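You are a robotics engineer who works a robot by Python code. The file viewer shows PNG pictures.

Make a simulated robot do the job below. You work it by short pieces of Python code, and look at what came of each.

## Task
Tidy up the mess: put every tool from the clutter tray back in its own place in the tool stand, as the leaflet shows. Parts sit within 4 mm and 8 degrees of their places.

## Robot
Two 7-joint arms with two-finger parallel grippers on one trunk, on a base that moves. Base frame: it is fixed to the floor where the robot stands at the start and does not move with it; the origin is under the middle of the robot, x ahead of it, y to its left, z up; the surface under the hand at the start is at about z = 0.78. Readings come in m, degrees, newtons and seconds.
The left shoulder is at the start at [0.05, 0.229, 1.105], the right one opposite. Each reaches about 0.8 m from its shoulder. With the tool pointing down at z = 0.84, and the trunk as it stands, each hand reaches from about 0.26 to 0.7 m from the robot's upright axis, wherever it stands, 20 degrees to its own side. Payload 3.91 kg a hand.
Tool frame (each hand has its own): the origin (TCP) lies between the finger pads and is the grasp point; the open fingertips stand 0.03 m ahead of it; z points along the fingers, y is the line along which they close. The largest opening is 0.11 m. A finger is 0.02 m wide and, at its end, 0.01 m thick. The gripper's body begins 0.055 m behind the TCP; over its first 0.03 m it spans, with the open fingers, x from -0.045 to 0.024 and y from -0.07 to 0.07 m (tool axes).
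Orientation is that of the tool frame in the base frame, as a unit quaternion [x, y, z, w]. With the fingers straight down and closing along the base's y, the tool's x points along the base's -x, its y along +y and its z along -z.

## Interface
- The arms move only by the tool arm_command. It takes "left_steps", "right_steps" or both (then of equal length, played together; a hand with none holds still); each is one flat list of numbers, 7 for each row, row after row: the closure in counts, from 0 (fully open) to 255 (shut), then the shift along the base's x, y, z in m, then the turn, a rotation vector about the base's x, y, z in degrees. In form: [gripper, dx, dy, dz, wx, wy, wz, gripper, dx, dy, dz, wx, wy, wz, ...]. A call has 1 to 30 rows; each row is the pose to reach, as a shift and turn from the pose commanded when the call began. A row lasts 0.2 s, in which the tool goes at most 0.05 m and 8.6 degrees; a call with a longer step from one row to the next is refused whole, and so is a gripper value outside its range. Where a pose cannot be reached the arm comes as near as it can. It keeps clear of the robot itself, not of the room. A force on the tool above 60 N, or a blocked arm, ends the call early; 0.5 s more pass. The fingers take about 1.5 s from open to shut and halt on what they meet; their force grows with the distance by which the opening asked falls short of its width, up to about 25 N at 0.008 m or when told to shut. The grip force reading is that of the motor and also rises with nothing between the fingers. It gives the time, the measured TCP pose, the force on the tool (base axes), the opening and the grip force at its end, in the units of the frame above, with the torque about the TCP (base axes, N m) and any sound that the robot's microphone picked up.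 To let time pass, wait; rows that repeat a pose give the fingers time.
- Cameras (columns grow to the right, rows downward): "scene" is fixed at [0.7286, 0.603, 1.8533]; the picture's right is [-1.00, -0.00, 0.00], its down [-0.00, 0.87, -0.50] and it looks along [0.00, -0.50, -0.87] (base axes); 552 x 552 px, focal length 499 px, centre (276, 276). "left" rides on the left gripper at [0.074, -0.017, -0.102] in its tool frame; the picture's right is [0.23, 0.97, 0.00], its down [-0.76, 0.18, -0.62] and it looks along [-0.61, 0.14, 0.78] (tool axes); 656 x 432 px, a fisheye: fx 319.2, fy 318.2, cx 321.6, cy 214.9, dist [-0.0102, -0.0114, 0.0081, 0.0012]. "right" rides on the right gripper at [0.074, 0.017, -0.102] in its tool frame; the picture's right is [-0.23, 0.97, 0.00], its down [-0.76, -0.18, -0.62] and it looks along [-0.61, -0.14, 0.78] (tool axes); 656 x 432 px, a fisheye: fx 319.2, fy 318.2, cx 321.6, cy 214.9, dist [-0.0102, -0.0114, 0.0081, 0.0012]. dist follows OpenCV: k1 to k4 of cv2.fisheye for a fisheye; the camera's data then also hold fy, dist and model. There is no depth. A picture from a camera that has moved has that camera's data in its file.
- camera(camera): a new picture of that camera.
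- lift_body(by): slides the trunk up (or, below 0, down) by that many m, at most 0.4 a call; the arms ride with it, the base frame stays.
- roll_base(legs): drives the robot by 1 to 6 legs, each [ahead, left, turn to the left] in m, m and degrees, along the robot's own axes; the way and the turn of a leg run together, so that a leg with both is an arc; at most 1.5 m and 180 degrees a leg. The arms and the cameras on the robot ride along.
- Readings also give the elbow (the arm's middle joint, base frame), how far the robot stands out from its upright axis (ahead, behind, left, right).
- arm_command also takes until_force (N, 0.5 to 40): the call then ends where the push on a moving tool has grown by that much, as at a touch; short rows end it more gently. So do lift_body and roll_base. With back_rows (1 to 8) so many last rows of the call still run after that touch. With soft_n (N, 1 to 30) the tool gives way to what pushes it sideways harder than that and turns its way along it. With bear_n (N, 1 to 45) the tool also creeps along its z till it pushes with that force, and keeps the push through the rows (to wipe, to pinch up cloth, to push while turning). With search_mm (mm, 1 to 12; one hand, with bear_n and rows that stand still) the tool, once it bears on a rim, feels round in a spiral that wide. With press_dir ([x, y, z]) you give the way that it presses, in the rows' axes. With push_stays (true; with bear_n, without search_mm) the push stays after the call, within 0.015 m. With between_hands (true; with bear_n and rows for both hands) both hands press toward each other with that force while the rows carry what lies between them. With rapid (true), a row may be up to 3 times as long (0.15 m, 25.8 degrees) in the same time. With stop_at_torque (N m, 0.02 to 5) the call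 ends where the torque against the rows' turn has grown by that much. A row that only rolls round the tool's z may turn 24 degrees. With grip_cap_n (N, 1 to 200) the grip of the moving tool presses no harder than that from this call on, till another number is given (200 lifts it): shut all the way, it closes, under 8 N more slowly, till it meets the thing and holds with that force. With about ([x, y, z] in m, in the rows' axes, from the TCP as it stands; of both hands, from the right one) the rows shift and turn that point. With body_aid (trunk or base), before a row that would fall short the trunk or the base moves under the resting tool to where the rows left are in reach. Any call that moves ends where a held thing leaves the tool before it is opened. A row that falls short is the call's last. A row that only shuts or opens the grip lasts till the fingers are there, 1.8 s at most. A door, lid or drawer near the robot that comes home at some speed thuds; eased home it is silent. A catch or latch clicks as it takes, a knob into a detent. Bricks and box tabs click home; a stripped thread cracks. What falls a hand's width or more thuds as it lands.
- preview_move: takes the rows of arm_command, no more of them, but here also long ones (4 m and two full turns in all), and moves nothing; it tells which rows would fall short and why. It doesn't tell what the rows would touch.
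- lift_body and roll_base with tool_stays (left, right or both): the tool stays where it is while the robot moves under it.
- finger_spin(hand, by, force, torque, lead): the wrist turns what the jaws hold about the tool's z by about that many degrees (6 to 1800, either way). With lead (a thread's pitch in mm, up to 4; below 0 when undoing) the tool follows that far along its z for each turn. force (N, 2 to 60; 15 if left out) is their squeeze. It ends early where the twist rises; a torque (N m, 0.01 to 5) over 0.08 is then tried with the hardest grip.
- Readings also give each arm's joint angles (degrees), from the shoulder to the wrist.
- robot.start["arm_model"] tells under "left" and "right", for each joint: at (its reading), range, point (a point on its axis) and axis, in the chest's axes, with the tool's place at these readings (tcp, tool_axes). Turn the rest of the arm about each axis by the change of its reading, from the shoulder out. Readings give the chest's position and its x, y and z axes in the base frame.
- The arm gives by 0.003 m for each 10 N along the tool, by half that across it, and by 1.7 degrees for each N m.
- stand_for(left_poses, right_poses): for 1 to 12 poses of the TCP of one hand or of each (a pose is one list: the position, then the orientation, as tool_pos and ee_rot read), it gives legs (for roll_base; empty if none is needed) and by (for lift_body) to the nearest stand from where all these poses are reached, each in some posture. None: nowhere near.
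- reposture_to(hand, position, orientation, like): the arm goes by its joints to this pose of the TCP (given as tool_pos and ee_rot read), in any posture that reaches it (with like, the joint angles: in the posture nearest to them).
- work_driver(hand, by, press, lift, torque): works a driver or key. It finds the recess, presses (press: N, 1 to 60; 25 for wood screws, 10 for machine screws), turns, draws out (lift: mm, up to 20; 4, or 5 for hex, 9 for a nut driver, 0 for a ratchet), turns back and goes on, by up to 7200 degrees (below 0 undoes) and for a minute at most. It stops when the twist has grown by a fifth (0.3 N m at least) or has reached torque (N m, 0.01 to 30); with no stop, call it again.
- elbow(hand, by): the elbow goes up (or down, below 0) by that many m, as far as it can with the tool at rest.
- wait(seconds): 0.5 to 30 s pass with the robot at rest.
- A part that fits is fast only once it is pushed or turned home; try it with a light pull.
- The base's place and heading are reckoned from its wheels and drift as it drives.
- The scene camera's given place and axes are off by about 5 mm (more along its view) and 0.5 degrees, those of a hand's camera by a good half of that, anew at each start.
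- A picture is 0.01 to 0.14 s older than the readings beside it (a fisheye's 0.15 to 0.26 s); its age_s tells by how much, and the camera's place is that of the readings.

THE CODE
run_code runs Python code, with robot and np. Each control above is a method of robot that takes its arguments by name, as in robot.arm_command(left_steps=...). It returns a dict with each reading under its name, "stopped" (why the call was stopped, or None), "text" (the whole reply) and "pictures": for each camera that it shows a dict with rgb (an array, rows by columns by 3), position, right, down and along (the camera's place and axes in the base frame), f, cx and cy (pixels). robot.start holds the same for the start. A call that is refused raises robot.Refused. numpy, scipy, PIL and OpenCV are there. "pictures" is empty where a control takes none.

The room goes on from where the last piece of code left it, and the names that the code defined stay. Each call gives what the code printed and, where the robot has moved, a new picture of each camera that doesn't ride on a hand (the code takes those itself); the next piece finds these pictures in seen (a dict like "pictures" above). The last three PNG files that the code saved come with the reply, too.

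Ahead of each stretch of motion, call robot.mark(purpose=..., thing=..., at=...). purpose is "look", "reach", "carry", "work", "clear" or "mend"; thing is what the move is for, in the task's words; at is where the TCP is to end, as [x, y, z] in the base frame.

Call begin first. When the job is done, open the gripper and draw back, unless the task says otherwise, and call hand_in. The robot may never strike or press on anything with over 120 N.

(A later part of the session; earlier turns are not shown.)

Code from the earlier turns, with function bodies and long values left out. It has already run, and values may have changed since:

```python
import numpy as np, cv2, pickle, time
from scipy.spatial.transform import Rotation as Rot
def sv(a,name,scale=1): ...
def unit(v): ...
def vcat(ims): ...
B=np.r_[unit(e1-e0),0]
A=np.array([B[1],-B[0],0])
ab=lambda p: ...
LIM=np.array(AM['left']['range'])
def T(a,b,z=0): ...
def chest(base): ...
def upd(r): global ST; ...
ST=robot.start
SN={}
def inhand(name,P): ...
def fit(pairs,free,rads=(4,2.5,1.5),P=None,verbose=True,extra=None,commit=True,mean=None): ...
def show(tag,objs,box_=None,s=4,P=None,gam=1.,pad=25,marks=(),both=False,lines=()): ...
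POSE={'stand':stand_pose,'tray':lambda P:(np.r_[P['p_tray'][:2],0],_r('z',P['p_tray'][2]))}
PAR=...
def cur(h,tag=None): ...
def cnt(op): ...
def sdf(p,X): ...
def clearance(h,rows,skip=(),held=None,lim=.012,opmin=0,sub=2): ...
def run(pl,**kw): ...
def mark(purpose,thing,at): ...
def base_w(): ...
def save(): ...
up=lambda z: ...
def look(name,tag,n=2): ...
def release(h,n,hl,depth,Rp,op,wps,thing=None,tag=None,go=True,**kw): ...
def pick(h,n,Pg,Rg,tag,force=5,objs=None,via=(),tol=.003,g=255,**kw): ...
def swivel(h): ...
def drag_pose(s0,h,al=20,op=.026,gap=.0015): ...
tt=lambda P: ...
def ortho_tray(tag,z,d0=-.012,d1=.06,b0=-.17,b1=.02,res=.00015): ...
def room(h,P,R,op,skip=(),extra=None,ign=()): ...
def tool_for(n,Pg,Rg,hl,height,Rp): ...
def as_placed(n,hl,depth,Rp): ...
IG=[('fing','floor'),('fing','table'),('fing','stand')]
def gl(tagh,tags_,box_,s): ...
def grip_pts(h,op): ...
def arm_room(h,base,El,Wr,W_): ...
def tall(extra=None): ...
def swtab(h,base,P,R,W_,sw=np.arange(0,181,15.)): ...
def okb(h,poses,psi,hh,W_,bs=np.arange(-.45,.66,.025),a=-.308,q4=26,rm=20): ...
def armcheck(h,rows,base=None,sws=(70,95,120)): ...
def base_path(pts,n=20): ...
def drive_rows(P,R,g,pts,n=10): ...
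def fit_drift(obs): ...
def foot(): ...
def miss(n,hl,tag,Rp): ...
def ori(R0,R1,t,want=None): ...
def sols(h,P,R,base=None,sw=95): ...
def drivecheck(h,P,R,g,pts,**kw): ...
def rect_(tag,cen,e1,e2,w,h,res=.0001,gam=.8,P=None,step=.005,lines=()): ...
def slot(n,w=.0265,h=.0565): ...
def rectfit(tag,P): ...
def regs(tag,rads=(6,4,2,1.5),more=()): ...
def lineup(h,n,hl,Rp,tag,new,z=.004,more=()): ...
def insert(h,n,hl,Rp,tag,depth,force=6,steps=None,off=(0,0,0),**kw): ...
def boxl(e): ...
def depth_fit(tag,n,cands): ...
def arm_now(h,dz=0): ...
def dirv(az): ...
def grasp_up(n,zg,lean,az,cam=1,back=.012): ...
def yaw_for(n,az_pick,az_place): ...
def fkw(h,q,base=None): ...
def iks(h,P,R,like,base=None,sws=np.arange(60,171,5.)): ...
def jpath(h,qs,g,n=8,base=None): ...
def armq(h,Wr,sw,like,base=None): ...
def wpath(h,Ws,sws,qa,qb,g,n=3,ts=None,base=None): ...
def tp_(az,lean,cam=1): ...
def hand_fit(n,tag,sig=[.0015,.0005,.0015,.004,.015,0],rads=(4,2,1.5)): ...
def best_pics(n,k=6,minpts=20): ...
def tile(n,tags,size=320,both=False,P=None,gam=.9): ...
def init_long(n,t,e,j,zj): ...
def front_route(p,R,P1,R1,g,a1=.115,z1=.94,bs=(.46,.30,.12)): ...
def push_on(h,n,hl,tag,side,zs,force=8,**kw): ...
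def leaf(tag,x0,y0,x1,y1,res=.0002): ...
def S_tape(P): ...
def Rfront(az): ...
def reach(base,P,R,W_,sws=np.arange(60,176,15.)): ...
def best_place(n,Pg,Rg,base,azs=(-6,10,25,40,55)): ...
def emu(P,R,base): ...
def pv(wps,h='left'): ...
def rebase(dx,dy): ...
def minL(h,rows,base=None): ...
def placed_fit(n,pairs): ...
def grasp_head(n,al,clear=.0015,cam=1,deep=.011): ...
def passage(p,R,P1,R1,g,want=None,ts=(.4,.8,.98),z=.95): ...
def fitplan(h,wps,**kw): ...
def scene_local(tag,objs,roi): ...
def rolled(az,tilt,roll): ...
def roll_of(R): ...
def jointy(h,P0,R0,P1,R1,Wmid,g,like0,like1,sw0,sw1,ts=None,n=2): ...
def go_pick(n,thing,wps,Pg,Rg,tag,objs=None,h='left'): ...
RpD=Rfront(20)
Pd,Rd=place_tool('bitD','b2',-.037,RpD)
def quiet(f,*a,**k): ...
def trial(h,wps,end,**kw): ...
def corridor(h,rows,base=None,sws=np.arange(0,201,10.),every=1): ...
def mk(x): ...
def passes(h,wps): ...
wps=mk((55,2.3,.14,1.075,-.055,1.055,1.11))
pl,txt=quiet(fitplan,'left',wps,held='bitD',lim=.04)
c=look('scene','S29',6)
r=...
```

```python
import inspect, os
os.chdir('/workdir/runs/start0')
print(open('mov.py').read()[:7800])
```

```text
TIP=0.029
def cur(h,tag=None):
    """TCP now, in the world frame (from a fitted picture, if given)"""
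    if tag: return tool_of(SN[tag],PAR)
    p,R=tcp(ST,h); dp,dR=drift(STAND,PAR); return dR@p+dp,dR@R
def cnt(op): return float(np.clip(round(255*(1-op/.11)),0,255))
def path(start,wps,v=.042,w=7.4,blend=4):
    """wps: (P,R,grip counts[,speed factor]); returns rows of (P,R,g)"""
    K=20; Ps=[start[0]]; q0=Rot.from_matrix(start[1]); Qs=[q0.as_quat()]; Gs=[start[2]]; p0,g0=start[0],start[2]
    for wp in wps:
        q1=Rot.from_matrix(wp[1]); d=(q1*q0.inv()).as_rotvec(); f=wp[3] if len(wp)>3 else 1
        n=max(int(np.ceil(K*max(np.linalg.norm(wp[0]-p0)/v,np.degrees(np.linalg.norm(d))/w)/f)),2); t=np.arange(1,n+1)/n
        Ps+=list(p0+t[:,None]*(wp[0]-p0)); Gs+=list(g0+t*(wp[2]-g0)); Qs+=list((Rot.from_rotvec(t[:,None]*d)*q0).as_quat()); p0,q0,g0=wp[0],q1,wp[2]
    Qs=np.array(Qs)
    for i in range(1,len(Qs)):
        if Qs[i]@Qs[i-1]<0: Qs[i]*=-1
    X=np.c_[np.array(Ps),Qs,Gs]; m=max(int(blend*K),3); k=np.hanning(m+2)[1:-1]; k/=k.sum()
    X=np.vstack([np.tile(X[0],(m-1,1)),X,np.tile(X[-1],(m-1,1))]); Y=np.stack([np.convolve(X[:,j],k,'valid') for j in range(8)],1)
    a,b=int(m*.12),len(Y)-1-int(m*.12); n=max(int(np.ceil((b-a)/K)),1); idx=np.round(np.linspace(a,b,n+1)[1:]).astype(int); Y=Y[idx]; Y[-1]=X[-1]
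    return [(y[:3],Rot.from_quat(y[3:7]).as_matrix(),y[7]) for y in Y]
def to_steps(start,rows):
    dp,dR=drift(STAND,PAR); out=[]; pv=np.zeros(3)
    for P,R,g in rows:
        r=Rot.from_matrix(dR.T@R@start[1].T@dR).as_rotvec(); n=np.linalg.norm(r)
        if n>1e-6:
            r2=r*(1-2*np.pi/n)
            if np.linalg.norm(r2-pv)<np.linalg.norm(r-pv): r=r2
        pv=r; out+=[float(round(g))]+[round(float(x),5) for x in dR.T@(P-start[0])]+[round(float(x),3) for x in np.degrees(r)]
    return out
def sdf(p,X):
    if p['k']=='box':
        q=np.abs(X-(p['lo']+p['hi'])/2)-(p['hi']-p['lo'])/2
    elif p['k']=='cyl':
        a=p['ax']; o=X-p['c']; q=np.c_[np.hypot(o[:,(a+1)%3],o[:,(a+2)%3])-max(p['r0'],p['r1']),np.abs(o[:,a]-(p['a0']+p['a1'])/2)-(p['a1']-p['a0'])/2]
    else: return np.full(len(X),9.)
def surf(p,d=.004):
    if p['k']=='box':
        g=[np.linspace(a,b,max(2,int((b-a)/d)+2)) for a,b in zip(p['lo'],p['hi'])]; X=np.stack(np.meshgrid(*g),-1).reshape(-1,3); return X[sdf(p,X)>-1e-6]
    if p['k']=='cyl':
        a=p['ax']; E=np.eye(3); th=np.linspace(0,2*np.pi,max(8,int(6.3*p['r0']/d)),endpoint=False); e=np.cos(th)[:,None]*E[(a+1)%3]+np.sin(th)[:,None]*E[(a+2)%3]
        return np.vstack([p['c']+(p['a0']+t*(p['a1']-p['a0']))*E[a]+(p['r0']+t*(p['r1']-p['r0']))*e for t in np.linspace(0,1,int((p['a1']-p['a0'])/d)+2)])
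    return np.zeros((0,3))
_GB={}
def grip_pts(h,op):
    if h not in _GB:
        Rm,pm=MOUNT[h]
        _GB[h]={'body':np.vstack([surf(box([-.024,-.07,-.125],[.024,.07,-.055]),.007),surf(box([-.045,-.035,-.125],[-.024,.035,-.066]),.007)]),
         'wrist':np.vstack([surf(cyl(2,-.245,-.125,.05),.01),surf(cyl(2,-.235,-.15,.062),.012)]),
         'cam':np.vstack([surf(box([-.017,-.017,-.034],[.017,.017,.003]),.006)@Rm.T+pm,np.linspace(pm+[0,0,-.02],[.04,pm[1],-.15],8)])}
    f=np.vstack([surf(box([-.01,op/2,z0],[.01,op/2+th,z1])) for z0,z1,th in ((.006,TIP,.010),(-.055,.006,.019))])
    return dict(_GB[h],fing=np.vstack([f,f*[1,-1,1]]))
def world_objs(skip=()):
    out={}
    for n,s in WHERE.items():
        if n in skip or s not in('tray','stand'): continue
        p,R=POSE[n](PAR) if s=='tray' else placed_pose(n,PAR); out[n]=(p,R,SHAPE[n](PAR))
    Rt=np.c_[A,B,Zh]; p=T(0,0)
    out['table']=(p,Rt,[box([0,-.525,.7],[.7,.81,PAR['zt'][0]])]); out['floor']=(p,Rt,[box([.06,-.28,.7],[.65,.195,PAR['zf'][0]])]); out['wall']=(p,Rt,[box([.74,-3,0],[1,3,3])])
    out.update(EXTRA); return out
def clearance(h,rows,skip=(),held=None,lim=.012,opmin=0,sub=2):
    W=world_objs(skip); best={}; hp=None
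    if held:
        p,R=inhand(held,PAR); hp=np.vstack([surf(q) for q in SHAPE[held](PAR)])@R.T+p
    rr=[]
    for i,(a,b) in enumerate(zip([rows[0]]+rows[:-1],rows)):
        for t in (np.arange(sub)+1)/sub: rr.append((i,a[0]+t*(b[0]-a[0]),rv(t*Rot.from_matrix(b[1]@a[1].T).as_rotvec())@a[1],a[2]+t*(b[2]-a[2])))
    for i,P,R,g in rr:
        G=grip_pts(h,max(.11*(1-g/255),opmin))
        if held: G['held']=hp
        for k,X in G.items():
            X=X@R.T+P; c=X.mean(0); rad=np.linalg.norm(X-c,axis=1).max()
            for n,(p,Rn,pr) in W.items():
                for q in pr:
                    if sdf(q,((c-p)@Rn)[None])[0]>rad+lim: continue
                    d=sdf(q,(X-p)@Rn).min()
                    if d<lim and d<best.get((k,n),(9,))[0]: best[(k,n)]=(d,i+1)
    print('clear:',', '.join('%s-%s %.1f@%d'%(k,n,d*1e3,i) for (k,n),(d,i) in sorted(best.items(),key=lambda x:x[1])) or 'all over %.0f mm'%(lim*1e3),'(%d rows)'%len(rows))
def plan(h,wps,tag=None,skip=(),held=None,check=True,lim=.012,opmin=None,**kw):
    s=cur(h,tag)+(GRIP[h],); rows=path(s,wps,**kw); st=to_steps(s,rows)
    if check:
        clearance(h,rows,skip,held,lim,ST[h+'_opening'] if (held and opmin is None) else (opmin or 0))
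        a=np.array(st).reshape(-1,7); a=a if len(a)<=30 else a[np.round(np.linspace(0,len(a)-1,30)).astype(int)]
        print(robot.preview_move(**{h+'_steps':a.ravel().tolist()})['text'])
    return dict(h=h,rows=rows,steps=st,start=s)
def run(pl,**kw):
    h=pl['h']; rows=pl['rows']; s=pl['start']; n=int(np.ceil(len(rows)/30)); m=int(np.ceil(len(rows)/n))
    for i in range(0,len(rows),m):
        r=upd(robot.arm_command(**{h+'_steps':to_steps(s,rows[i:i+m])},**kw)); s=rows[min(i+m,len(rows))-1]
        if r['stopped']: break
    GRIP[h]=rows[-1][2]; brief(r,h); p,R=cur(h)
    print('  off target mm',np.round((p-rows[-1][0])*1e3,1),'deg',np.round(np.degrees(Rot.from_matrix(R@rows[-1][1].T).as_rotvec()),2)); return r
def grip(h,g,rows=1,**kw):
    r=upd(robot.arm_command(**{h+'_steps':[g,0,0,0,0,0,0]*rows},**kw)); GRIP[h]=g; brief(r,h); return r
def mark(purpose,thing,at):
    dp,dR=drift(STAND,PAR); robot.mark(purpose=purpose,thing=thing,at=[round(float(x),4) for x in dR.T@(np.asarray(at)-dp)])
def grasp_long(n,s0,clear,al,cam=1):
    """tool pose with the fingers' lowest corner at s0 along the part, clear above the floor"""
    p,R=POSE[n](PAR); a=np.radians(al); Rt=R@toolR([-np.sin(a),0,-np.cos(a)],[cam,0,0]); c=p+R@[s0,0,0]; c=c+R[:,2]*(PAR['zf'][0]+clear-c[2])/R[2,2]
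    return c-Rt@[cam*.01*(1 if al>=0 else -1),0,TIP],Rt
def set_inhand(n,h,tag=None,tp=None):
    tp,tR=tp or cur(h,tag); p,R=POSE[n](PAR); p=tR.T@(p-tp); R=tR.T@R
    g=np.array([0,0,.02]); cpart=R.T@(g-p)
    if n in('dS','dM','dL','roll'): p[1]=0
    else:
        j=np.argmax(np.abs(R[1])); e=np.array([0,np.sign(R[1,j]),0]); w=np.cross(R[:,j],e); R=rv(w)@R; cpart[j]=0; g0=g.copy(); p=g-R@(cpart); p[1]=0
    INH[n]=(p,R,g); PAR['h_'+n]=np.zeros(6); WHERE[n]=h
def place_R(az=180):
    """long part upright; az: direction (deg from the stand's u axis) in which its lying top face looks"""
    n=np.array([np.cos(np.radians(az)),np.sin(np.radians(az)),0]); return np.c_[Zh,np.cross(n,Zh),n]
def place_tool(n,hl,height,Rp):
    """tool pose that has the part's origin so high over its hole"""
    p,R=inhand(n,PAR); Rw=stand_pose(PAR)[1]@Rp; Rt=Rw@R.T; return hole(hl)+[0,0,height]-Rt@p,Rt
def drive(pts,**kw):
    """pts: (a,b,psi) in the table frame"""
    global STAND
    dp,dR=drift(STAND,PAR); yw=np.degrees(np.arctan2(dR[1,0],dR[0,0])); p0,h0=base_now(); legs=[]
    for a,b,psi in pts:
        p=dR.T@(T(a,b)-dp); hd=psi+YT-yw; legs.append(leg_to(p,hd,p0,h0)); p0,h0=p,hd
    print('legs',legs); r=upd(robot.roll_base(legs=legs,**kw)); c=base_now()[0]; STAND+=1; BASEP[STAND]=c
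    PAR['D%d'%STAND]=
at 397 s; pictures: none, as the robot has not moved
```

```python
import types
out=[]
for k,v in list(globals().items()):
    if isinstance(v,types.FunctionType):
        try: s=str(inspect.signature(v))
        except: s='?'
        try: inspect.getsource(v); ok='S'
        except: ok='-'
        out.append(f'{k}{s}{ok}')
print('; '.join(out)[:7900])
```

```text
sv(a, name, scale=1)-; least_squares(fun, x0, jac='2-point', bounds=(-inf, inf), method='trf', ftol=1e-08, xtol=1e-08, gtol=1e-08, x_scale=None, loss='linear', f_scale=1.0, diff_step=None, tr_solver=None, tr_options=None, jac_sparsity=None, max_nfev=None, verbose=0, args=(), kwargs=None, callback=None, workers=None)S; unit(v)-; camR(c)-; proj(c, P)-; ray(c, uv)-; onz(c, uv, z)-; tri(obs)-; sample(c, P, img=None)-; ortho(c, cen, size, z, res=0.0005, yaw=0, grid=0.01, lab=5)-; snap(name, n=1)S; to3(u, v)-; s3(u, v, x0=140, y0=235, s=5)S; fk(hand, q, full=False)-; crop(c, x0, y0, x1, y1, s=6, marks=(), lines=(), step=10, gam=1.0, img=None)-; hcat(ims)-; vcat(ims)-; dens(P, n=8)-; tcp(st, h)-; padlines(P, R, op)-; cp(o, s)S; ss(u, v)S; rb(u, v)S; lc(u, v)S; sa(u, v)S; ra(u, v)S; sb(u, v)S; l2(u, v)S; adj(c, x)-; suv(p)S; ab(p)S; _r(ax, t)-; ik(hand, P, R, sw=array([-0.5236, -0.4363, -0.3491, -0.2618, -0.1745, -0.0873,  0.    ,  0.0873,  0.1745,  0.2618,  0.3491,  0.4363,  0.5236,  0.6109,  0.6981,  0.7854,  0.8727,
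        0.9599,  1.0472,  1.1345,  1.2217,  1.309 ,  1.3963,  1.4835,  1.5708,  1.6581,  1.7453,  1.8326,  1.9199,  2.0071,  2.0944,  2.1817,  2.2689]))-; T(a, b, z=0)S; SP(u, v, z)S; td(a, b)S; toolR(z, x)S; pickpose(g, t, al, cam)S; placepose(g, n, al, cam)S; chest(base)S; amin(psi, h=0, m=0)S; feas(hand, base, P, R, ret=False, Lmax=0.595)S; rng(hand, psi, P, R, h=0, da=0)S; fmap(hand, items, psis, bs, h=0, da=0)S; upd(r)-; brief(r, h='left')-; look(name, tag, n=2)-; base_now()-; leg_to(p, hd, p0=None, h0=None)-; gaussian_filter1d(input, sigma, axis=-1, order=0, output=None, mode='reflect', cval=0.0, truncate=4.0, *, radius=None)S; rz(d)-; rv(v)-; box(lo, hi, fit=True)-; cyl(ax, a0, a1, r0, r1=None, c=(0, 0, 0), fit=True, ends=(1, 1))-; rect(cx, cy, w, h, z, fit=True)-; circ(cx, cy, r, z, fit=True)-; prim_pts(p, cam, n=10)-; prim_hit(p, cam, X, m=-0.0004)-; pose_cam(c, P)-; drift(k, P)-; raw_tool(c)-; pic_corr(c, P)-; tool_of(c, P)-; body_mask(c, uv)-; finger_prims(op)-; obj_geom(name, c, P)-; inhand(name, P)-; obj_pts(name, c, P, cam=None, sel=None)-; visible(c, P, cam, X, name)-; find_edges(c, uv, nr, rad, thr=5)-; fit(pairs, free, rads=(4, 2.5, 1.5), P=None, verbose=True, extra=None, commit=True, mean=None)-; prim_lines(p, cam)-; show(tag, objs, box_=None, s=4, P=None, gam=1.0, pad=25, marks=(), both=False, lines=())-; S_stand(P)-; stand_pose(P)-; hole(n, P=None)-; S_tray(P)-; flat(name, zfun, pitch=None)-; S_square(P)-; S_mallet(P)-; S_pen(P)-; _bit(n)-; _drum(n)-; placed_pose(n, P)-; setp(n, bot, top)S; finger_res(P)S; cur(h, tag=None)-; cnt(op)-; path(start, wps, hold=0, **kw)-; to_steps(start, rows)-; sdf(p, X)-; surf(p, d=0.004)-; grip_pts(h, op)-; world_objs(skip=())-; clearance(h, rows, skip=(), held=None, lim=0.012, opmin=0, sub=2)-; plan(h, wps, tag=None, skip=(),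 held=None, check=True, lim=0.012, opmin=None, start=None, prev=True, **kw)-; run(pl, **kw)-; grip(h, g, rows=1, **kw)-; mark(purpose, thing, at)-; grasp_long(n, s0, clear, al, cam=1)-; set_inhand(n, h, tag=None, tp=None)-; place_R(az=180)-; place_tool(n, hl, height, Rp)-; drive(pts, **kw)-; base_w()-; save()-; up(z)-; settle_cam(c)-; _look0(name, tag, n=2)-; ahead(P, R, base)-; drive_rows(P, R, g, pts, n=10)-; sf(P, R, h='left')S; glob_fit(tgs, objs, fixed=(), rads=(3, 2, 1.5), verbose=0, commit=True)S; miss(n, hl, tag, Rp)-; holeline(hl)S; insert(h, n, hl, Rp, tag, depth, force=6, steps=None, off=(0, 0, 0), **kw)S; release(h, n, hl, depth, Rp, op, wps, thing=None, tag=None, go=True, **kw)-; slerp(R0, R1, t)-; reg(tag, objs=None, free=None, rads=(5, 3, 2, 1.5), more=())-; pick(h, n, Pg, Rg, tag, force=5, objs=None, via=(), tol=0.003, g=255, **kw)-; close(h, n, t2, objs=None, g=255, **kw)-; _bm(c, uv)-; leaf(tag, x0, y0, x1, y1, res=0.0002)S; fake(P, R, h='left', op=0.11)S; vis_simple(P, R, X, op=0.11, h='left')S; _gp(h, op)-; swivel(h)-; armcheck(h, rows, base=None, sws=(70, 95, 120))-; _path(start, wps, v=0.042, w=7.4, blend=4)-; wall_gap(s)S; drag_pose(s0, h, al=20, op=0.026, gap=0.0015)S; tt(P)S; ortho_tray(tag, z, d0=-0.012, d1=0.06, b0=-0.17, b1=0.02, res=0.00015)S; room(h, P, R, op, skip=(), extra=None, ign=())-; tool_for(n, Pg, Rg, hl, height, Rp)-; as_placed(n, hl, depth, Rp)-; okb(h, poses, psi, hh, W_, bs=array([-0.45 , -0.425, -0.4  , -0.375, -0.35 , -0.325, -0.3  , -0.275, -0.25 , -0.225, -0.2  , -0.175, -0.15 , -0.125, -0.1  , -0.075, -0.05 , -0.025,  0.   ,
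        0.025,  0.05 ,  0.075,  0.1  ,  0.125,  0.15 ,  0.175,  0.2  ,  0.225,  0.25 ,  0.275,  0.3  ,  0.325,  0.35 ,  0.375,  0.4  ,  0.425,  0.45 ,  0.475,
        0.5  ,  0.525,  0.55 ,  0.575,  0.6  ,  0.625,  0.65 ]), a=-0.308, q4=26, rm=20)-; gl(tagh, tags_, box_, s)S; arm_room(h, base, El, Wr, W_)-; tall(extra=None)-; swtab(h, base, P, R, W_, sw=array([  0.,  15.,  30.,  45.,  60.,  75.,  90., 105., 120., 135., 150., 165., 180.]))-; base_path(pts, n=20)-; fit_drift(obs)S; foot()S; lineup(h, n, hl, Rp, tag, new, z=0.004, more=())S; ori(R0, R1, t, want=None)-; sols(h, P, R, base=None, sw=95)-; drivecheck(h, P, R, g, pts, **kw)-; f(n, hl, height, Rp)-; rect_(tag, cen, e1, e2, w, h, res=0.0001, gam=0.8, P=None, step=0.005, lines=())S; slot(n, w=0.0265, h=0.0565)S; rectfit(tag, P)S; regs(tag, rads=(6, 4, 2, 1.5), more=())S; boxl(e)S; depth_fit(tag, n, cands)S; arm_now(h, dz=0)S; dirv(az)S; grasp_up(n, zg, lean, az, cam=1, back=0.012)S; yaw_for(n, az_pick, az_place)S; fkw(h, q, base=None)S; iks(h, P, R, like, base=None, sws=array([ 60.,  65.,  70.,  75.,  80.,  85.,  90.,  95., 100., 105., 110., 115., 120., 125., 130., 135., 140., 145., 150., 155., 160., 165., 170.]))S; jpath(h, qs, g, n=8, base=None)S; armq(h, Wr, sw, like, base=None)S; wpath(h, Ws, sws, qa, qb, g, n=3, ts=None, base=None)S; tp_(az, lean, cam=1)S; hand_fit(n, tag, sig=[0.0015, 0.0005, 0.0015, 0.004, 0.015, 0], rads=(4, 2, 1.5))S; best_pics(n, k=6, minpts=20)S; tile(n, tags, size=320, both=False, P=None, gam=0.9)S; init_long(n, t, e, j, zj)S; front_route(p, R, P1, R1, g, a1=0.115, z1=0.94, bs=(0.46, 0.3, 0.12))S; go_pick(n, thing, wps, Pg, Rg, tag, objs=None, h='left')S; push_on(h, n, hl, tag, side, zs, force=8, **kw)S; S_tape(P)S; grasp_head(n, al, clear=0.0015, cam=1, deep=0.011)S; Rfront(az)S; reach(base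, P, R, W_, sws=array([ 60.,  75.,  90., 105., 120., 135., 150., 165.]))S; best_place(n, Pg, Rg, base, azs=(-6, 10, 25, 40, 55))S; emu(P, R, base)S; pv(wps, h='left')S; rebase(dx, dy)S; minL(h, rows, base=None)S; placed_fit(n, pairs)S; passage(p, R, P1, R1, g, want=None, ts=(0.4, 0.8, 0.98), z=0.95)S; fitplan(h, wps, **kw)S; scene_local(tag, objs, roi)S; rolled(az, tilt, roll)S; roll_of(R)S; jointy(h, P0, R0, P1, R1, Wmid, g, like0, like1, sw0, sw1, ts=None, n=2)S; quiet(f, *a, **k)S; trial(h, wps, end, **kw)S; corridor(h, rows, base=None, sws=array([  0.,  10.,  20.,  30.,  40.,  50.,  60.,  70.,  80.,  90., 100., 110., 120., 130., 140., 150., 160., 170., 180., 190., 200.]), every=1)S; mk(x)S; passes(h, wps)S
at 397 s; pictures: none, as the robot has not moved
```

```python
import linecache
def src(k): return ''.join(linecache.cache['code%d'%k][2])
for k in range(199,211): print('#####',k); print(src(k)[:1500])
```

```text
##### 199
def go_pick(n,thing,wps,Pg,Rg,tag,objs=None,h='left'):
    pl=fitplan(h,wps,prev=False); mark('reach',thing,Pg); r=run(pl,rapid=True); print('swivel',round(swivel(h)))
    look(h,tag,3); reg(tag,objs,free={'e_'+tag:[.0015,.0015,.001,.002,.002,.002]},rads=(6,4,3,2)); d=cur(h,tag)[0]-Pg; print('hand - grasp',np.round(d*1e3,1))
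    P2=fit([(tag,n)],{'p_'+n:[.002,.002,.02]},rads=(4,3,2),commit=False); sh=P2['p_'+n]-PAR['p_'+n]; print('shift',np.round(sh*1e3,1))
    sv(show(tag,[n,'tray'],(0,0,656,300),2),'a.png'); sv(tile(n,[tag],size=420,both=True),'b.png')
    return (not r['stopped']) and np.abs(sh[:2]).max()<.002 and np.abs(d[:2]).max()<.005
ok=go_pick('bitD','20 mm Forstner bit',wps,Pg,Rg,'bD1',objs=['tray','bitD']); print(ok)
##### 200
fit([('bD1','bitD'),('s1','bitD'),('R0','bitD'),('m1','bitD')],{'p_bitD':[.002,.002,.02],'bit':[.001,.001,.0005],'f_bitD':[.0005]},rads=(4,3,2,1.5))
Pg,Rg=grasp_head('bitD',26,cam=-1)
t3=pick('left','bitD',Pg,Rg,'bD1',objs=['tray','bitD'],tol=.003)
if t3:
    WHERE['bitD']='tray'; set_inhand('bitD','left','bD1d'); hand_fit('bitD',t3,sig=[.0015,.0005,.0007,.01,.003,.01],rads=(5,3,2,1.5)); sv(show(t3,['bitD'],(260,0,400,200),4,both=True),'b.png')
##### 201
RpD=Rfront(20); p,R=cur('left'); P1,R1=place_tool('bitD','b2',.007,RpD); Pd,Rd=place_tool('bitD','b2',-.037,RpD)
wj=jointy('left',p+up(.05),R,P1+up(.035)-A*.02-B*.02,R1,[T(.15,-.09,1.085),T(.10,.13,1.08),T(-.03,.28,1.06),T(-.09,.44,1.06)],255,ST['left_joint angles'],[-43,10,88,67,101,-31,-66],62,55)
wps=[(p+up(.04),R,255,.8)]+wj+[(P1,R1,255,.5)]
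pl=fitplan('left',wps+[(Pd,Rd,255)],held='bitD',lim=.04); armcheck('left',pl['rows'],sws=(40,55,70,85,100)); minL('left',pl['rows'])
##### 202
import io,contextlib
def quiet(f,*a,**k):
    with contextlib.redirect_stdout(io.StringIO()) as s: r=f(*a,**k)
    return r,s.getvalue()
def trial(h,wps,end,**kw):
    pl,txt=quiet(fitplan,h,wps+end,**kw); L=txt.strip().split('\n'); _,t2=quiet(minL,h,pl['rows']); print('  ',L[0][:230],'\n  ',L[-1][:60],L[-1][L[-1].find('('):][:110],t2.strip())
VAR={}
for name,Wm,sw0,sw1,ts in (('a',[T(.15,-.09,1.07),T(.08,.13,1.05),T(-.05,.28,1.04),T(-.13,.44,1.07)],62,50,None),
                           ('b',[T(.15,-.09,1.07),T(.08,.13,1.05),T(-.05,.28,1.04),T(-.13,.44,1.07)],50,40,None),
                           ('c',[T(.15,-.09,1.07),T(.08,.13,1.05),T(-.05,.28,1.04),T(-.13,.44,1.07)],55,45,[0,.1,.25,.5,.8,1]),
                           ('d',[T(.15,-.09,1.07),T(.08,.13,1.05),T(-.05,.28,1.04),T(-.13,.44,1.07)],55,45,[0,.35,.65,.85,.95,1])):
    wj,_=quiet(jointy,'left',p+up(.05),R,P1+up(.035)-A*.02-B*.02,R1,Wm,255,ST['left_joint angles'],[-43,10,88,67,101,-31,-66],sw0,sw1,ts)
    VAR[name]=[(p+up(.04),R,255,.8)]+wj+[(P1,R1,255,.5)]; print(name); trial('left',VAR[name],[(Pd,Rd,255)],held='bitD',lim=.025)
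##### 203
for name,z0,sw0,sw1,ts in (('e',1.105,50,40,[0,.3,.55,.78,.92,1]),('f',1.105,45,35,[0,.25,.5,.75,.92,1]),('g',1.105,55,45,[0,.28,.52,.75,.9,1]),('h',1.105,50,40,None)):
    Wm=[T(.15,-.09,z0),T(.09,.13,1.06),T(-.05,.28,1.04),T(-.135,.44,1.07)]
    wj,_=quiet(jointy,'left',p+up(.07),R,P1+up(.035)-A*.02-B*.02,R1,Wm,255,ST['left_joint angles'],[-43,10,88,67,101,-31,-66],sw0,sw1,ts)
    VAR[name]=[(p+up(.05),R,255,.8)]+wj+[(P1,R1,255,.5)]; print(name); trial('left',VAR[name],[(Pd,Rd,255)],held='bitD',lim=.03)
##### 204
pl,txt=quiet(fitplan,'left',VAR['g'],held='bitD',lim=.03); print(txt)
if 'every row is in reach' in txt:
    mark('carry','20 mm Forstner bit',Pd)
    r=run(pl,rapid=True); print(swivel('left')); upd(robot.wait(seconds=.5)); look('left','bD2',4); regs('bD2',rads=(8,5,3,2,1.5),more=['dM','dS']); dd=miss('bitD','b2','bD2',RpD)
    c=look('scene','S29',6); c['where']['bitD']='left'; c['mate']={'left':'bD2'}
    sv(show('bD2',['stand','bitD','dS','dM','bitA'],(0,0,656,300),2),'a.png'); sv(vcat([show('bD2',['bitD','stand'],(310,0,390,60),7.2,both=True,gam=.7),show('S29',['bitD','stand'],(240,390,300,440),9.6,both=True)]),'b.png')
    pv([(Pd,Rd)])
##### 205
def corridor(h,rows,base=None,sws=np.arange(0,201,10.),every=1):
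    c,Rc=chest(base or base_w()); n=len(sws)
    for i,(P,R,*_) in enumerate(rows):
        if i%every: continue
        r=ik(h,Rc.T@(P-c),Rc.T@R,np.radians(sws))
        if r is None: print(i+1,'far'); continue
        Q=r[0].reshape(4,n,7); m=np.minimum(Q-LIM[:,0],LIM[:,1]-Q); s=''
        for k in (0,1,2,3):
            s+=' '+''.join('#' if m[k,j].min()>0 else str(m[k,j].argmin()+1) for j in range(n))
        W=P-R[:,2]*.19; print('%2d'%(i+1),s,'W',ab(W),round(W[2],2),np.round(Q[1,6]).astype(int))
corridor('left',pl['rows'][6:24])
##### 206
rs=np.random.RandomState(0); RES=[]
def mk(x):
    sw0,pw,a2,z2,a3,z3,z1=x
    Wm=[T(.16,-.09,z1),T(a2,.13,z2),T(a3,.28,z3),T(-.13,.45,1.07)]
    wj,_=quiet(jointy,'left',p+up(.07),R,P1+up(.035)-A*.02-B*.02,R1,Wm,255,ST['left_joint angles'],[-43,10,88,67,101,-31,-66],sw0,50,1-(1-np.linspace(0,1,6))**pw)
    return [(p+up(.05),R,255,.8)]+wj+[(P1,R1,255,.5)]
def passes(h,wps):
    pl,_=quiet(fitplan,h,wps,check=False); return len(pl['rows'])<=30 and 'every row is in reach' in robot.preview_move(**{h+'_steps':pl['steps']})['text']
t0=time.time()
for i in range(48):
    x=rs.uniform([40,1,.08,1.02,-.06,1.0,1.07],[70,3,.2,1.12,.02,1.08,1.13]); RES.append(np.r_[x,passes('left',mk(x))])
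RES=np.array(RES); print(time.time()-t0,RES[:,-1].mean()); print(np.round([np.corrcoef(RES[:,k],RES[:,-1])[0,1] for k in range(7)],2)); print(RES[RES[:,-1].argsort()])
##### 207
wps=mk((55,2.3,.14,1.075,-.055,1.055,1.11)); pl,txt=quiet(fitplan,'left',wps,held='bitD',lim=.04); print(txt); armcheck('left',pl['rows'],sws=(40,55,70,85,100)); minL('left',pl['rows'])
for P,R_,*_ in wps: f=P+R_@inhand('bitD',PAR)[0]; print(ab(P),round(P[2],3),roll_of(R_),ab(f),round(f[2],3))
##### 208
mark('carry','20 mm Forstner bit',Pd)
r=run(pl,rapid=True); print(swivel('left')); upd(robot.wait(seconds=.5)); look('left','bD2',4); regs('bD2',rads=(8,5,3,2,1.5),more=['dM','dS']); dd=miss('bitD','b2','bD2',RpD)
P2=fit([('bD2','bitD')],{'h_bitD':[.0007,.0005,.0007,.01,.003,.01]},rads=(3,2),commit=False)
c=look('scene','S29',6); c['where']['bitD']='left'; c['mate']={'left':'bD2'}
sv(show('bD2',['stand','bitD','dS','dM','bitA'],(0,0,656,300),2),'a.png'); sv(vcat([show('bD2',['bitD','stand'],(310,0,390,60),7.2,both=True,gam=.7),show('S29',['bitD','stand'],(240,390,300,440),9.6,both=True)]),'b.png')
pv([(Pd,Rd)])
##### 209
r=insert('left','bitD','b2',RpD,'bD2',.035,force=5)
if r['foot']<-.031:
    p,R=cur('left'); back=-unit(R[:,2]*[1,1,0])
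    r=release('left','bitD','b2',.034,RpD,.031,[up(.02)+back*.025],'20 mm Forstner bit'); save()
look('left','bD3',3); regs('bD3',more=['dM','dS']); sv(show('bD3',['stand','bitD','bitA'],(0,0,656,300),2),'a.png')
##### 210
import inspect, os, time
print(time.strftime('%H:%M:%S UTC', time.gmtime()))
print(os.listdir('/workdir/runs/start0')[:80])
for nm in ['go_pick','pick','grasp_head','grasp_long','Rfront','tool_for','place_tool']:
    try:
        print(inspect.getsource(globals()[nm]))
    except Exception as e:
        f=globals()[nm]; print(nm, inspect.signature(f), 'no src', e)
at 397 s; pictures: none, as the robot has not moved
```

```python
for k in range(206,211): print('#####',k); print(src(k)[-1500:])
look('scene','sc_now',3)
sv(SN['sc_now']['rgb'],'a.png',2)
```

```text
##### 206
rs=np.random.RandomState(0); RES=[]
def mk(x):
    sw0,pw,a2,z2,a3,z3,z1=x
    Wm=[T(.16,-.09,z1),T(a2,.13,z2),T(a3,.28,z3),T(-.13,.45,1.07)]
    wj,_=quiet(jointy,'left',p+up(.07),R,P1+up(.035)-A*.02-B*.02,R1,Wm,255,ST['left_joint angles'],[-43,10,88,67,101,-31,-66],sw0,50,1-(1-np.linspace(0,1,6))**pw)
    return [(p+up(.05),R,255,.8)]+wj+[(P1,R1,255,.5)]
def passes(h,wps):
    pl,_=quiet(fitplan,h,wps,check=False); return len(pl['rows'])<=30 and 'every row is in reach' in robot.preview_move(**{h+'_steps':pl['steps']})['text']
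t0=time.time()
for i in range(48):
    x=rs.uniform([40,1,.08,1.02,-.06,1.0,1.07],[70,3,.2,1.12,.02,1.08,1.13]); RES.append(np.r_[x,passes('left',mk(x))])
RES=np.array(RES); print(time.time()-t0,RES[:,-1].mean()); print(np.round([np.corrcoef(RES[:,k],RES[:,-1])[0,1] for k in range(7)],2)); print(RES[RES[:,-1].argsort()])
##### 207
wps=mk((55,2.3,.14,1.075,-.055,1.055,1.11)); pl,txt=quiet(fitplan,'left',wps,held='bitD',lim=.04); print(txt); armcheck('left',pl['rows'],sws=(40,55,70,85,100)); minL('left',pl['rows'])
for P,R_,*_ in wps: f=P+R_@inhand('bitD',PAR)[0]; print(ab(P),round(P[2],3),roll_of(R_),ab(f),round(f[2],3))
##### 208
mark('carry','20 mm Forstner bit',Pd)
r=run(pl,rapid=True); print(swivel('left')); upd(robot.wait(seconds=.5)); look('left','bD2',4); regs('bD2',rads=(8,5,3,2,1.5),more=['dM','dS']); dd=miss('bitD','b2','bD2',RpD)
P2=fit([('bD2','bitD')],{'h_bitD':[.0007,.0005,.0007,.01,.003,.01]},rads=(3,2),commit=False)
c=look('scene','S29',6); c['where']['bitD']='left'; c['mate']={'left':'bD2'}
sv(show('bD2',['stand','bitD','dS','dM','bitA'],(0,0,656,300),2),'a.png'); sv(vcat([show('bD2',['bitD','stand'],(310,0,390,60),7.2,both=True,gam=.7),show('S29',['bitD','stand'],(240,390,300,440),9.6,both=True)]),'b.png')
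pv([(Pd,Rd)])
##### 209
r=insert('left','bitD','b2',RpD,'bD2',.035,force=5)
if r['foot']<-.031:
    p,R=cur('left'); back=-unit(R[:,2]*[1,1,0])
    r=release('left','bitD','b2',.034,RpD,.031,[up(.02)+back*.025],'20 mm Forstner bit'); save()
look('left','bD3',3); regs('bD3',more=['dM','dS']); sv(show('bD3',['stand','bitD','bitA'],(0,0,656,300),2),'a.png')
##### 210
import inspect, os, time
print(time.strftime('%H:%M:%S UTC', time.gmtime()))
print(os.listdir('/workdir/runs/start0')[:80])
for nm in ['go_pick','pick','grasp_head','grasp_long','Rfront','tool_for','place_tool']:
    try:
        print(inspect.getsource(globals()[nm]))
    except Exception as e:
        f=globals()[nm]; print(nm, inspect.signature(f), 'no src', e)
at 397 s; pictures: a.png
```

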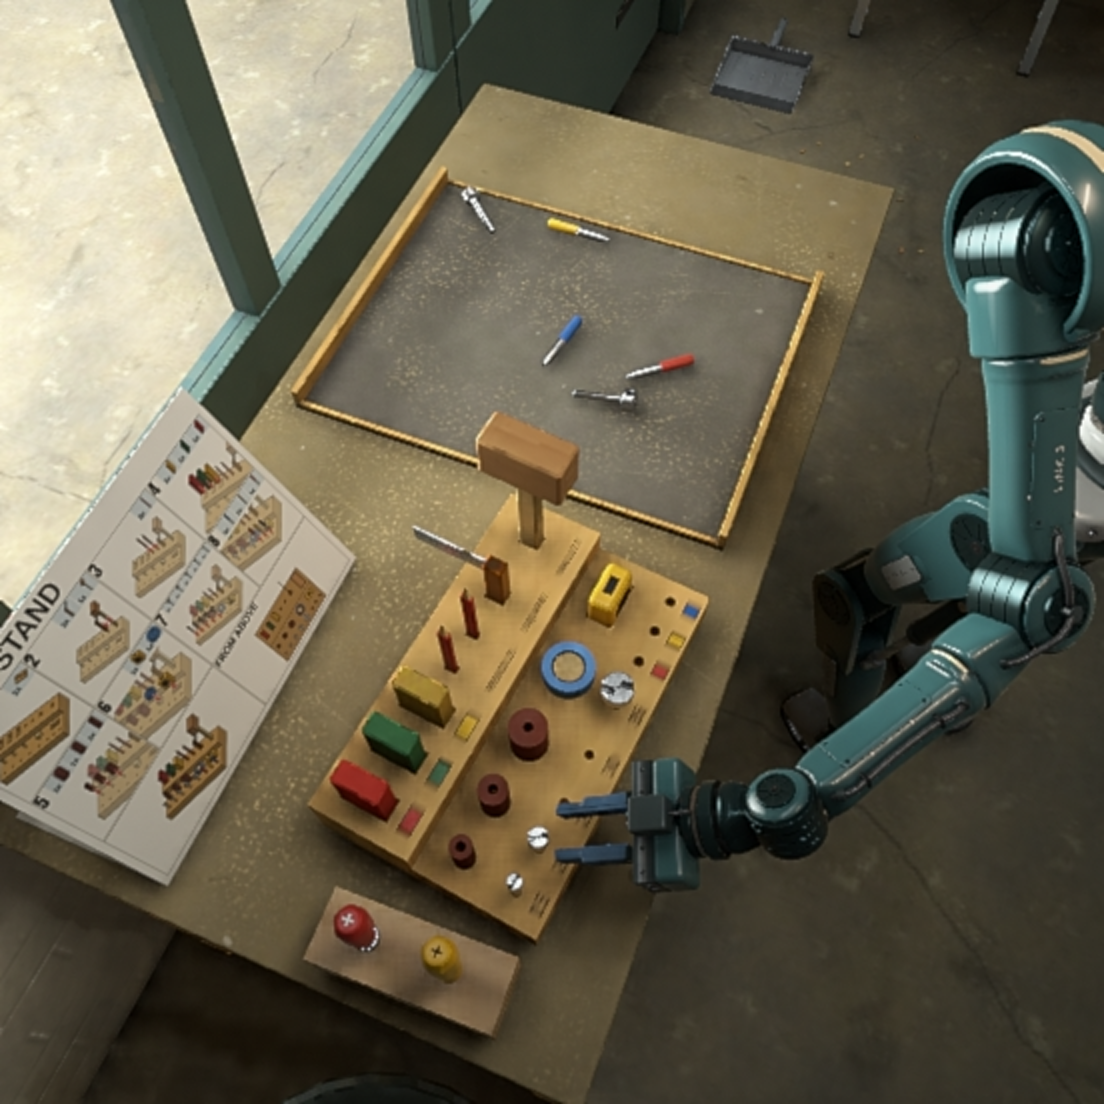

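```python
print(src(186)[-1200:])
W_=tall()
for n in ('bitE','bitC','nR','nB','nY'):
    p,R=POSE[n](PAR); print(n,ab(p),round(p[2],4),'axis az',round(np.degrees(np.arctan2(R[:,0]@B,R[:,0]@A))),'pitch',round(np.degrees(np.arcsin(R[2,0])),1), PAR.get('f_'+n))
print(PAR['zf'],PAR['bit'])
for cam in (1,-1):
  for al in (20,26,32):
    Pg,Rg=grasp_head('bitE',al,cam=cam); print('cam',cam,'al',al,roll_of(Rg),ab(Pg),round(Pg[2],3),room('left',Pg,Rg,.046,skip=('bitE',),ign=IG)); sols('left',Pg,Rg,sw=65)
    for az in (-6,4,14):
        Pd,Rd=tool_for('bitE',Pg,Rg,'b4',-.037,Rfront(az)); print('    ',az,roll_of(Rd),room('left',Pd,Rd,.04,skip=('bitE',),ign=[('fing','stand')]),end=''); sols('left',Pd,Rd,sw=55)
```

```text
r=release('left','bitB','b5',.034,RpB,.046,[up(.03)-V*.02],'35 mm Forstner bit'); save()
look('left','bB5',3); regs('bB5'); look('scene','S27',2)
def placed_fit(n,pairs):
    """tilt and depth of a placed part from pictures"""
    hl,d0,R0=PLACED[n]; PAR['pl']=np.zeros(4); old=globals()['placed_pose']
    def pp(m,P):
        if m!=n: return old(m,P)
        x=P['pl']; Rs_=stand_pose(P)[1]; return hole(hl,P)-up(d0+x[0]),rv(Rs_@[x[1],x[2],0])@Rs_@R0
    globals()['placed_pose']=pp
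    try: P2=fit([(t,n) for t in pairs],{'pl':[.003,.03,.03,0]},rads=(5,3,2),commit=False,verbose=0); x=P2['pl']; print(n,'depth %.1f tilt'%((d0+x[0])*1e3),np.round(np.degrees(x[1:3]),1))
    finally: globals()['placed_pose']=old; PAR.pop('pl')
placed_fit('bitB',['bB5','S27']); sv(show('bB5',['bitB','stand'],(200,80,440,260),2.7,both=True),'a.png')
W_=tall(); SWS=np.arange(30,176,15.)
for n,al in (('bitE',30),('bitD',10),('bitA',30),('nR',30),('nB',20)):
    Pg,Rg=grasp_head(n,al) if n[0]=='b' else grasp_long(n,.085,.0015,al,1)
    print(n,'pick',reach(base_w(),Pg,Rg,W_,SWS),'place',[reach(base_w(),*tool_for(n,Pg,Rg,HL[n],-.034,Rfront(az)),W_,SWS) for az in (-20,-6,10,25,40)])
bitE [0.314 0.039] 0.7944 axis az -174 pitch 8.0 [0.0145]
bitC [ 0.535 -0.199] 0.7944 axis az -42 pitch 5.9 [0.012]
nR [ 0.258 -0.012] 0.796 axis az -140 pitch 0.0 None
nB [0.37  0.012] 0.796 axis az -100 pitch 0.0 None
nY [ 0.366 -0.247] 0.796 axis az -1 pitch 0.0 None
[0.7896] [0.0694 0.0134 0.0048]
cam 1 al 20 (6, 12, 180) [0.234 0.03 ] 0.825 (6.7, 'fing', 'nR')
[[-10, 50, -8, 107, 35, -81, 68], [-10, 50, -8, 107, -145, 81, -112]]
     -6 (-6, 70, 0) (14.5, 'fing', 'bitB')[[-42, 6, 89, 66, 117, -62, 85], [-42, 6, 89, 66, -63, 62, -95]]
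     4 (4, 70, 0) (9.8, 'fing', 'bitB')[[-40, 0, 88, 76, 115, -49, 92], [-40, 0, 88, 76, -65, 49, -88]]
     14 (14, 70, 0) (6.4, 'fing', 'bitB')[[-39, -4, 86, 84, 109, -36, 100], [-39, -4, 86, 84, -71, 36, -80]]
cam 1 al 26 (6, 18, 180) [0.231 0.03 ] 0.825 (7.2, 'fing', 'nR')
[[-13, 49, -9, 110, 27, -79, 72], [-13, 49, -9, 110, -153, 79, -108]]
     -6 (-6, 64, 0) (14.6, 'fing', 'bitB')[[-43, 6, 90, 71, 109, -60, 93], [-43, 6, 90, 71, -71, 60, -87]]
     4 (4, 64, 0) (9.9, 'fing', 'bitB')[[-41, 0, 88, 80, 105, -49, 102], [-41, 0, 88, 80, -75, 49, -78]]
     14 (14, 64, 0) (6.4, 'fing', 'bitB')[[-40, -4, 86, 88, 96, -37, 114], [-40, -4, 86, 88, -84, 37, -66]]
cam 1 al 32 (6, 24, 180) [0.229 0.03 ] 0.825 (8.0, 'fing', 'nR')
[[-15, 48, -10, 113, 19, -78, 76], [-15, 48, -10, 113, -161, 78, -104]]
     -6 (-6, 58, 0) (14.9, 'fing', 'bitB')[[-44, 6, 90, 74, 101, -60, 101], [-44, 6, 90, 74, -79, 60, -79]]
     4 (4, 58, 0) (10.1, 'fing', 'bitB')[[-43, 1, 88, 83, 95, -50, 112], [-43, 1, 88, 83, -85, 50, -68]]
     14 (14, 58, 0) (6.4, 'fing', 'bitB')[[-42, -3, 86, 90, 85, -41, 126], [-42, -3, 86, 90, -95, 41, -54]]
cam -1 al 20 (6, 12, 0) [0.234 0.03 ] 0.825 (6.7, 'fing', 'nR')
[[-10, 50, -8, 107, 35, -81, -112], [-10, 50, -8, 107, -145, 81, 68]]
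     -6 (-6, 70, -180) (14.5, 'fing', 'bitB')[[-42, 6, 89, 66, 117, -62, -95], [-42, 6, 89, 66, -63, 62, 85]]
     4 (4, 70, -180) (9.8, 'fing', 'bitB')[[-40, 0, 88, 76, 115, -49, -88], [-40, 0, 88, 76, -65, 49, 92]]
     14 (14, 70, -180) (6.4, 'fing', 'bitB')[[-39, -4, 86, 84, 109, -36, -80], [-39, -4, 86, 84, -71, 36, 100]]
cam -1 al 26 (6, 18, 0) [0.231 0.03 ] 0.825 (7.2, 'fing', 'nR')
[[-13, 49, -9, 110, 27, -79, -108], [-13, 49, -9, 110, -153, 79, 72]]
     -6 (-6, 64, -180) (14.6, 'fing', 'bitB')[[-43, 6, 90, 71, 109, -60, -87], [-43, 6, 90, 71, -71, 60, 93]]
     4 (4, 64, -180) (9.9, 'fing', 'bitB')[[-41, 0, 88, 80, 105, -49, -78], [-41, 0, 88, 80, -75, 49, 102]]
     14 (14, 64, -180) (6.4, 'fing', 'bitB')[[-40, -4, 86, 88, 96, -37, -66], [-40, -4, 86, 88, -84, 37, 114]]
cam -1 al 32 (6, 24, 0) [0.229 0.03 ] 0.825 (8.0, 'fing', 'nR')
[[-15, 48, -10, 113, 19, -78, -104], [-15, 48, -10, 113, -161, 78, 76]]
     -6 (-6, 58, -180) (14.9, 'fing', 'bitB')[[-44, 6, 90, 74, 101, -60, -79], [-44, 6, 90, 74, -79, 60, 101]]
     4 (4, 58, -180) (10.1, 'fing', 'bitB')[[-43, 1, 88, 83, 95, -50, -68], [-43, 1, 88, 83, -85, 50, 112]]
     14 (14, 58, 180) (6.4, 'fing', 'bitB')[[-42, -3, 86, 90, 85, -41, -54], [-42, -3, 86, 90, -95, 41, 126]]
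at 397 s; pictures: none, as the robot has not moved
```

```python
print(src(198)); print(LIM.tolist()); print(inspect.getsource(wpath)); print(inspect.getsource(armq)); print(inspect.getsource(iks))
p,R=cur('left'); W=p-R[:,2]*.19; print(ab(p),p[2],ab(W),W[2],roll_of(R))
c,Rc=chest(base_w()); S=c+Rc@[.05,.229,0]; print('shoulder',ab(S),S[2])
Pg,Rg=grasp_head('bitE',26,cam=-1); W=Pg-Rg[:,2]*.19; print(ab(W),W[2])
```

```text
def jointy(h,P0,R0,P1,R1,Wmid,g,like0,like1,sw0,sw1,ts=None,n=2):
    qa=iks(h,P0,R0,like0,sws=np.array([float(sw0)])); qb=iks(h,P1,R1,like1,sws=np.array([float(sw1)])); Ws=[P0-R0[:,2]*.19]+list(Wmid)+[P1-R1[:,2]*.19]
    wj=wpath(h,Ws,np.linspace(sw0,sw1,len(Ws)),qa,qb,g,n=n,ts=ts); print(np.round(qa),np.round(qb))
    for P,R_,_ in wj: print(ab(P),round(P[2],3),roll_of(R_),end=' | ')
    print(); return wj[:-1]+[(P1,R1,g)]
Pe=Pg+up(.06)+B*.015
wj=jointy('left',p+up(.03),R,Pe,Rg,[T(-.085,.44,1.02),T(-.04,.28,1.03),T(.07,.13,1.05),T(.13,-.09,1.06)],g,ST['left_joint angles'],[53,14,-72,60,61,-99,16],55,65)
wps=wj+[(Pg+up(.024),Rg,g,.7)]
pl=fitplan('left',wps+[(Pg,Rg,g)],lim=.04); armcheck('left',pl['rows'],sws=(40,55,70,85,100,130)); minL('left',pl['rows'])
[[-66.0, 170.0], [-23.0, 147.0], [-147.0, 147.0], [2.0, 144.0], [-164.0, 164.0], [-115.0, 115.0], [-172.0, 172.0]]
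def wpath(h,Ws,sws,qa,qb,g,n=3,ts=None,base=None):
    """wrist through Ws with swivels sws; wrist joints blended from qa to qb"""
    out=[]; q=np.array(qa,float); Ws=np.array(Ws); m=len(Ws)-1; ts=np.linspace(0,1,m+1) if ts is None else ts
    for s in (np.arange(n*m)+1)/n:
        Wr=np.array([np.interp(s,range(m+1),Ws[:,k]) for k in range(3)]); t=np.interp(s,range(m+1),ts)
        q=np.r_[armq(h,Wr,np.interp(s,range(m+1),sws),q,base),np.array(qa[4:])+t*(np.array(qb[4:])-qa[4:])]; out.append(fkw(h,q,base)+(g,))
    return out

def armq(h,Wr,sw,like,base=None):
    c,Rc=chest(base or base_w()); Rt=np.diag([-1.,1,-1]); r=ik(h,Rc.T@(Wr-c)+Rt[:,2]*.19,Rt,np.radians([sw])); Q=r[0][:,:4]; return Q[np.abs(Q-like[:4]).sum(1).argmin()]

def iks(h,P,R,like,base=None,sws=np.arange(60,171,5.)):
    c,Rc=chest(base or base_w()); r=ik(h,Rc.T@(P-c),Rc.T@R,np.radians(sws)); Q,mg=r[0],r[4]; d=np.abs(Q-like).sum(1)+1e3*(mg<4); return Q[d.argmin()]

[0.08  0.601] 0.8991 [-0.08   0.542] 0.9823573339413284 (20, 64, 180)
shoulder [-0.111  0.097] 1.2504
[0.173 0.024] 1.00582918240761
at 397 s; pictures: none, as the robot has not moved
```

```python
def minclear(h,rows,**kw):
    _,t=quiet(clearance,h,rows,**kw); import re
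    v=[float(x) for x in re.findall(r' (-?\d+\.\d)@',t)]; return (min(v) if v else kw.get('lim',.012)*1e3),t.strip()
def plen(rows):
    d=sum(np.linalg.norm(a[0]-b[0]) for a,b in zip(rows,rows[1:])); w=sum(np.degrees(np.linalg.norm(Rot.from_matrix(a[1]@b[1].T).as_rotvec())) for a,b in zip(rows,rows[1:])); return round(d,3),round(w)
Pg,Rg=grasp_head('bitE',26,cam=-1); g=cnt(.046); p,R=cur('left'); q0=ST['left_joint angles']; Pe=Pg+up(.06)+B*.015
def mkE(x):
    sw1,pw,a1,z1,a2,z2,z3=x
    Wm=[T(a1,.38,z1),T(a2,.20,z2)]
    wj,_=quiet(jointy,'left',p+up(.02),R,Pe,Rg,Wm,g,q0,[-13,49,-9,110,27,-79,-108],55,sw1,np.linspace(0,1,4)**pw,3)
    return wj+[(Pg+up(.024),Rg,g,.7)]
rs=np.random.RandomState(1); RES=[]
for i in range(40):
    x=rs.uniform([50,.6,-.09,1.0,.02,1.01,0],[80,2,-.03,1.05,.14,1.07,1]); w_=mkE(x); ok=passes('left',w_+[(Pg,Rg,g)])
    pl,_=quiet(fitplan,'left',w_,check=False); mc=minclear('left',pl['rows'][1:-4],lim=.04)[0] if ok else -1
    RES.append(np.r_[x[:6],ok,mc,plen(pl['rows']),len(pl['rows'])])
RES=np.array(RES); np.set_printoptions(linewidth=200,suppress=True,precision=3); print(RES[RES[:,7].argsort()][-20:])
```

```text
[[ 50.419   0.928  -0.053   1.047   0.134   1.043   1.     12.4     0.62  194.     26.   ]
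 [ 79.048   1.039  -0.048   1.044   0.127   1.015   1.     14.1     0.641 199.     27.   ]
 [ 50.822   1.539  -0.065   1.028   0.037   1.022   1.     18.      0.696 198.     29.   ]
 [ 62.907   1.963  -0.049   1.01    0.071   1.031   1.     20.6     0.681 201.     30.   ]
 [ 67.605   1.65   -0.039   1.038   0.104   1.062   1.     20.7     0.649 197.     29.   ]
 [ 60.433   1.651  -0.046   1.044   0.095   1.055   1.     21.7     0.657 197.     29.   ]
 [ 66.585   1.779  -0.083   1.014   0.09    1.068   1.     21.7     0.659 198.     29.   ]
 [ 61.846   1.949  -0.08    1.006   0.036   1.04    1.     21.8     0.708 201.     30.   ]
 [ 61.297   1.963  -0.054   1.041   0.089   1.048   1.     22.3     0.675 199.     30.   ]
 [ 60.342   1.916  -0.055   1.044   0.121   1.064   1.     22.9     0.654 197.     29.   ]
 [ 66.39    1.718  -0.073   1.025   0.092   1.011   1.     23.3     0.67  201.     30.   ]
 [ 50.086   1.464  -0.07    1.026   0.126   1.031   1.     23.6     0.63  196.     28.   ]
 [ 63.01    1.73   -0.071   1.045   0.089   1.021   1.     23.8     0.676 200.     30.   ]
 [ 57.57    1.641  -0.078   1.029   0.136   1.061   1.     23.9     0.635 195.     29.   ]
 [ 58.098   1.854  -0.064   1.048   0.1     1.047   1.     23.9     0.665 198.     29.   ]
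 [ 50.559   1.721  -0.076   1.04    0.067   1.062   1.     24.2     0.674 196.     29.   ]
 [ 68.19    1.396  -0.071   1.049   0.09    1.033   1.     24.4     0.663 199.     28.   ]
 [ 58.413   1.705  -0.084   1.022   0.129   1.028   1.     24.8     0.639 198.     29.   ]
 [ 55.095   1.829  -0.084   1.021   0.135   1.042   1.     24.8     0.638 197.     29.   ]
 [ 77.978   1.576  -0.086   1.038   0.11    1.065   1.     25.      0.648 198.     29.   ]]
at 397 s; pictures: scene
```

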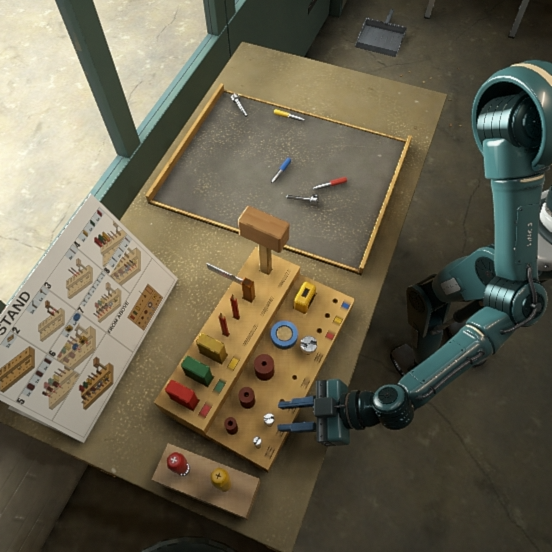

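```python
xE=(58,1.6,-.078,1.03,.125,1.045,0); wps=mkE(xE); pl=fitplan('left',wps,lim=.04); armcheck('left',pl['rows'],sws=(40,55,70,85,100)); minL('left',pl['rows'])
for P,R_,*_ in wps: print(ab(P),round(P[2],3),roll_of(R_))
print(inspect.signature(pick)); print(passes('left',wps+[(Pg,Rg,g)]))
```

```text
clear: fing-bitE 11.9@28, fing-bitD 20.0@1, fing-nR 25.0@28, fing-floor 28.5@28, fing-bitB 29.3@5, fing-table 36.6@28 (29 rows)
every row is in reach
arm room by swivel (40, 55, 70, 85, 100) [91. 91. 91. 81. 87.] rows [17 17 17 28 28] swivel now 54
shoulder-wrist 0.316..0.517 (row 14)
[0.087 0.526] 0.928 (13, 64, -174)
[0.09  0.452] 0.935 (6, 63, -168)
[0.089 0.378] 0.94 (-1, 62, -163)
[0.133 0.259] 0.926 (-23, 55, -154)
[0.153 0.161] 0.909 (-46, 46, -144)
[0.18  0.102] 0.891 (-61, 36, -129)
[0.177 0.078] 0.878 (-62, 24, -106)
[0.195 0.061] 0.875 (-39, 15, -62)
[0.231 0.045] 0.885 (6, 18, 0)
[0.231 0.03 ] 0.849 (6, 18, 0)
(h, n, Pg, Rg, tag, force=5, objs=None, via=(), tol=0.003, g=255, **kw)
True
at 397 s; pictures: scene
```

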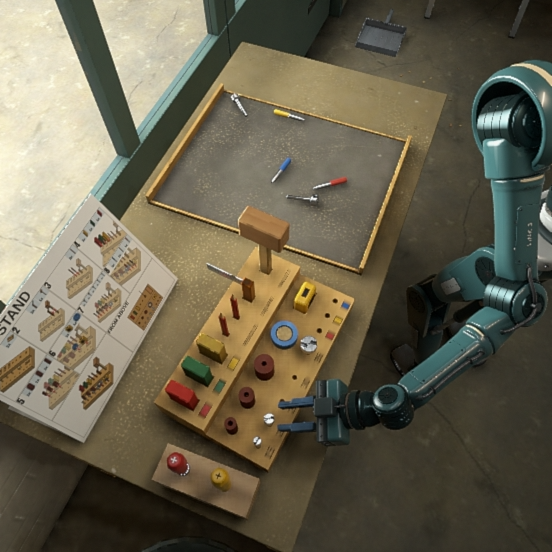

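```python
ok=go_pick('bitE','30 mm Forstner bit',wps,Pg,Rg,'bE1',objs=['tray','bitE','nB','nR']); print(ok, np.round(ST['left_joint angles']))
```

```text
clear: fing-bitE 11.9@28 (29 rows)
stop: None | t 402.7 pos [0.6518, -0.1945, 0.8501] F [-0.3, 0.2, 0.8] T [-0.02, -0.02, 0.01] open 0.0457 grip 0.0 q [-12.5, 53.1, -8.6, 113.9, 30.2, -81.3, -105.1] chest z 1.2508
  off target mm [0.  0.7 0.9] deg [ 0.02 -0.27  0.06]
swivel 68
bE1/bitE n50 0.61; bE1/nB n30 0.26; bE1/nR n18 0.97
  e_bE1 [ 0.8  1.4 -0.2  0.2 -0.4 -1.5] +- [0.2 0.2 0.4 1.9 1.9 1.3]
hand - grasp [ 0.8  2.  24.7]
bE1/bitE n53 0.62
  p_bitE [ 717.7 -236.7 2866.4] +- [0.2 0.3 4.8]
shift [ -0.3  -0.2 -11.4]
True [ -12.   53.   -9.  114.   30.  -81. -105.]
at 403 s; pictures: scene, a.png, b.png
```

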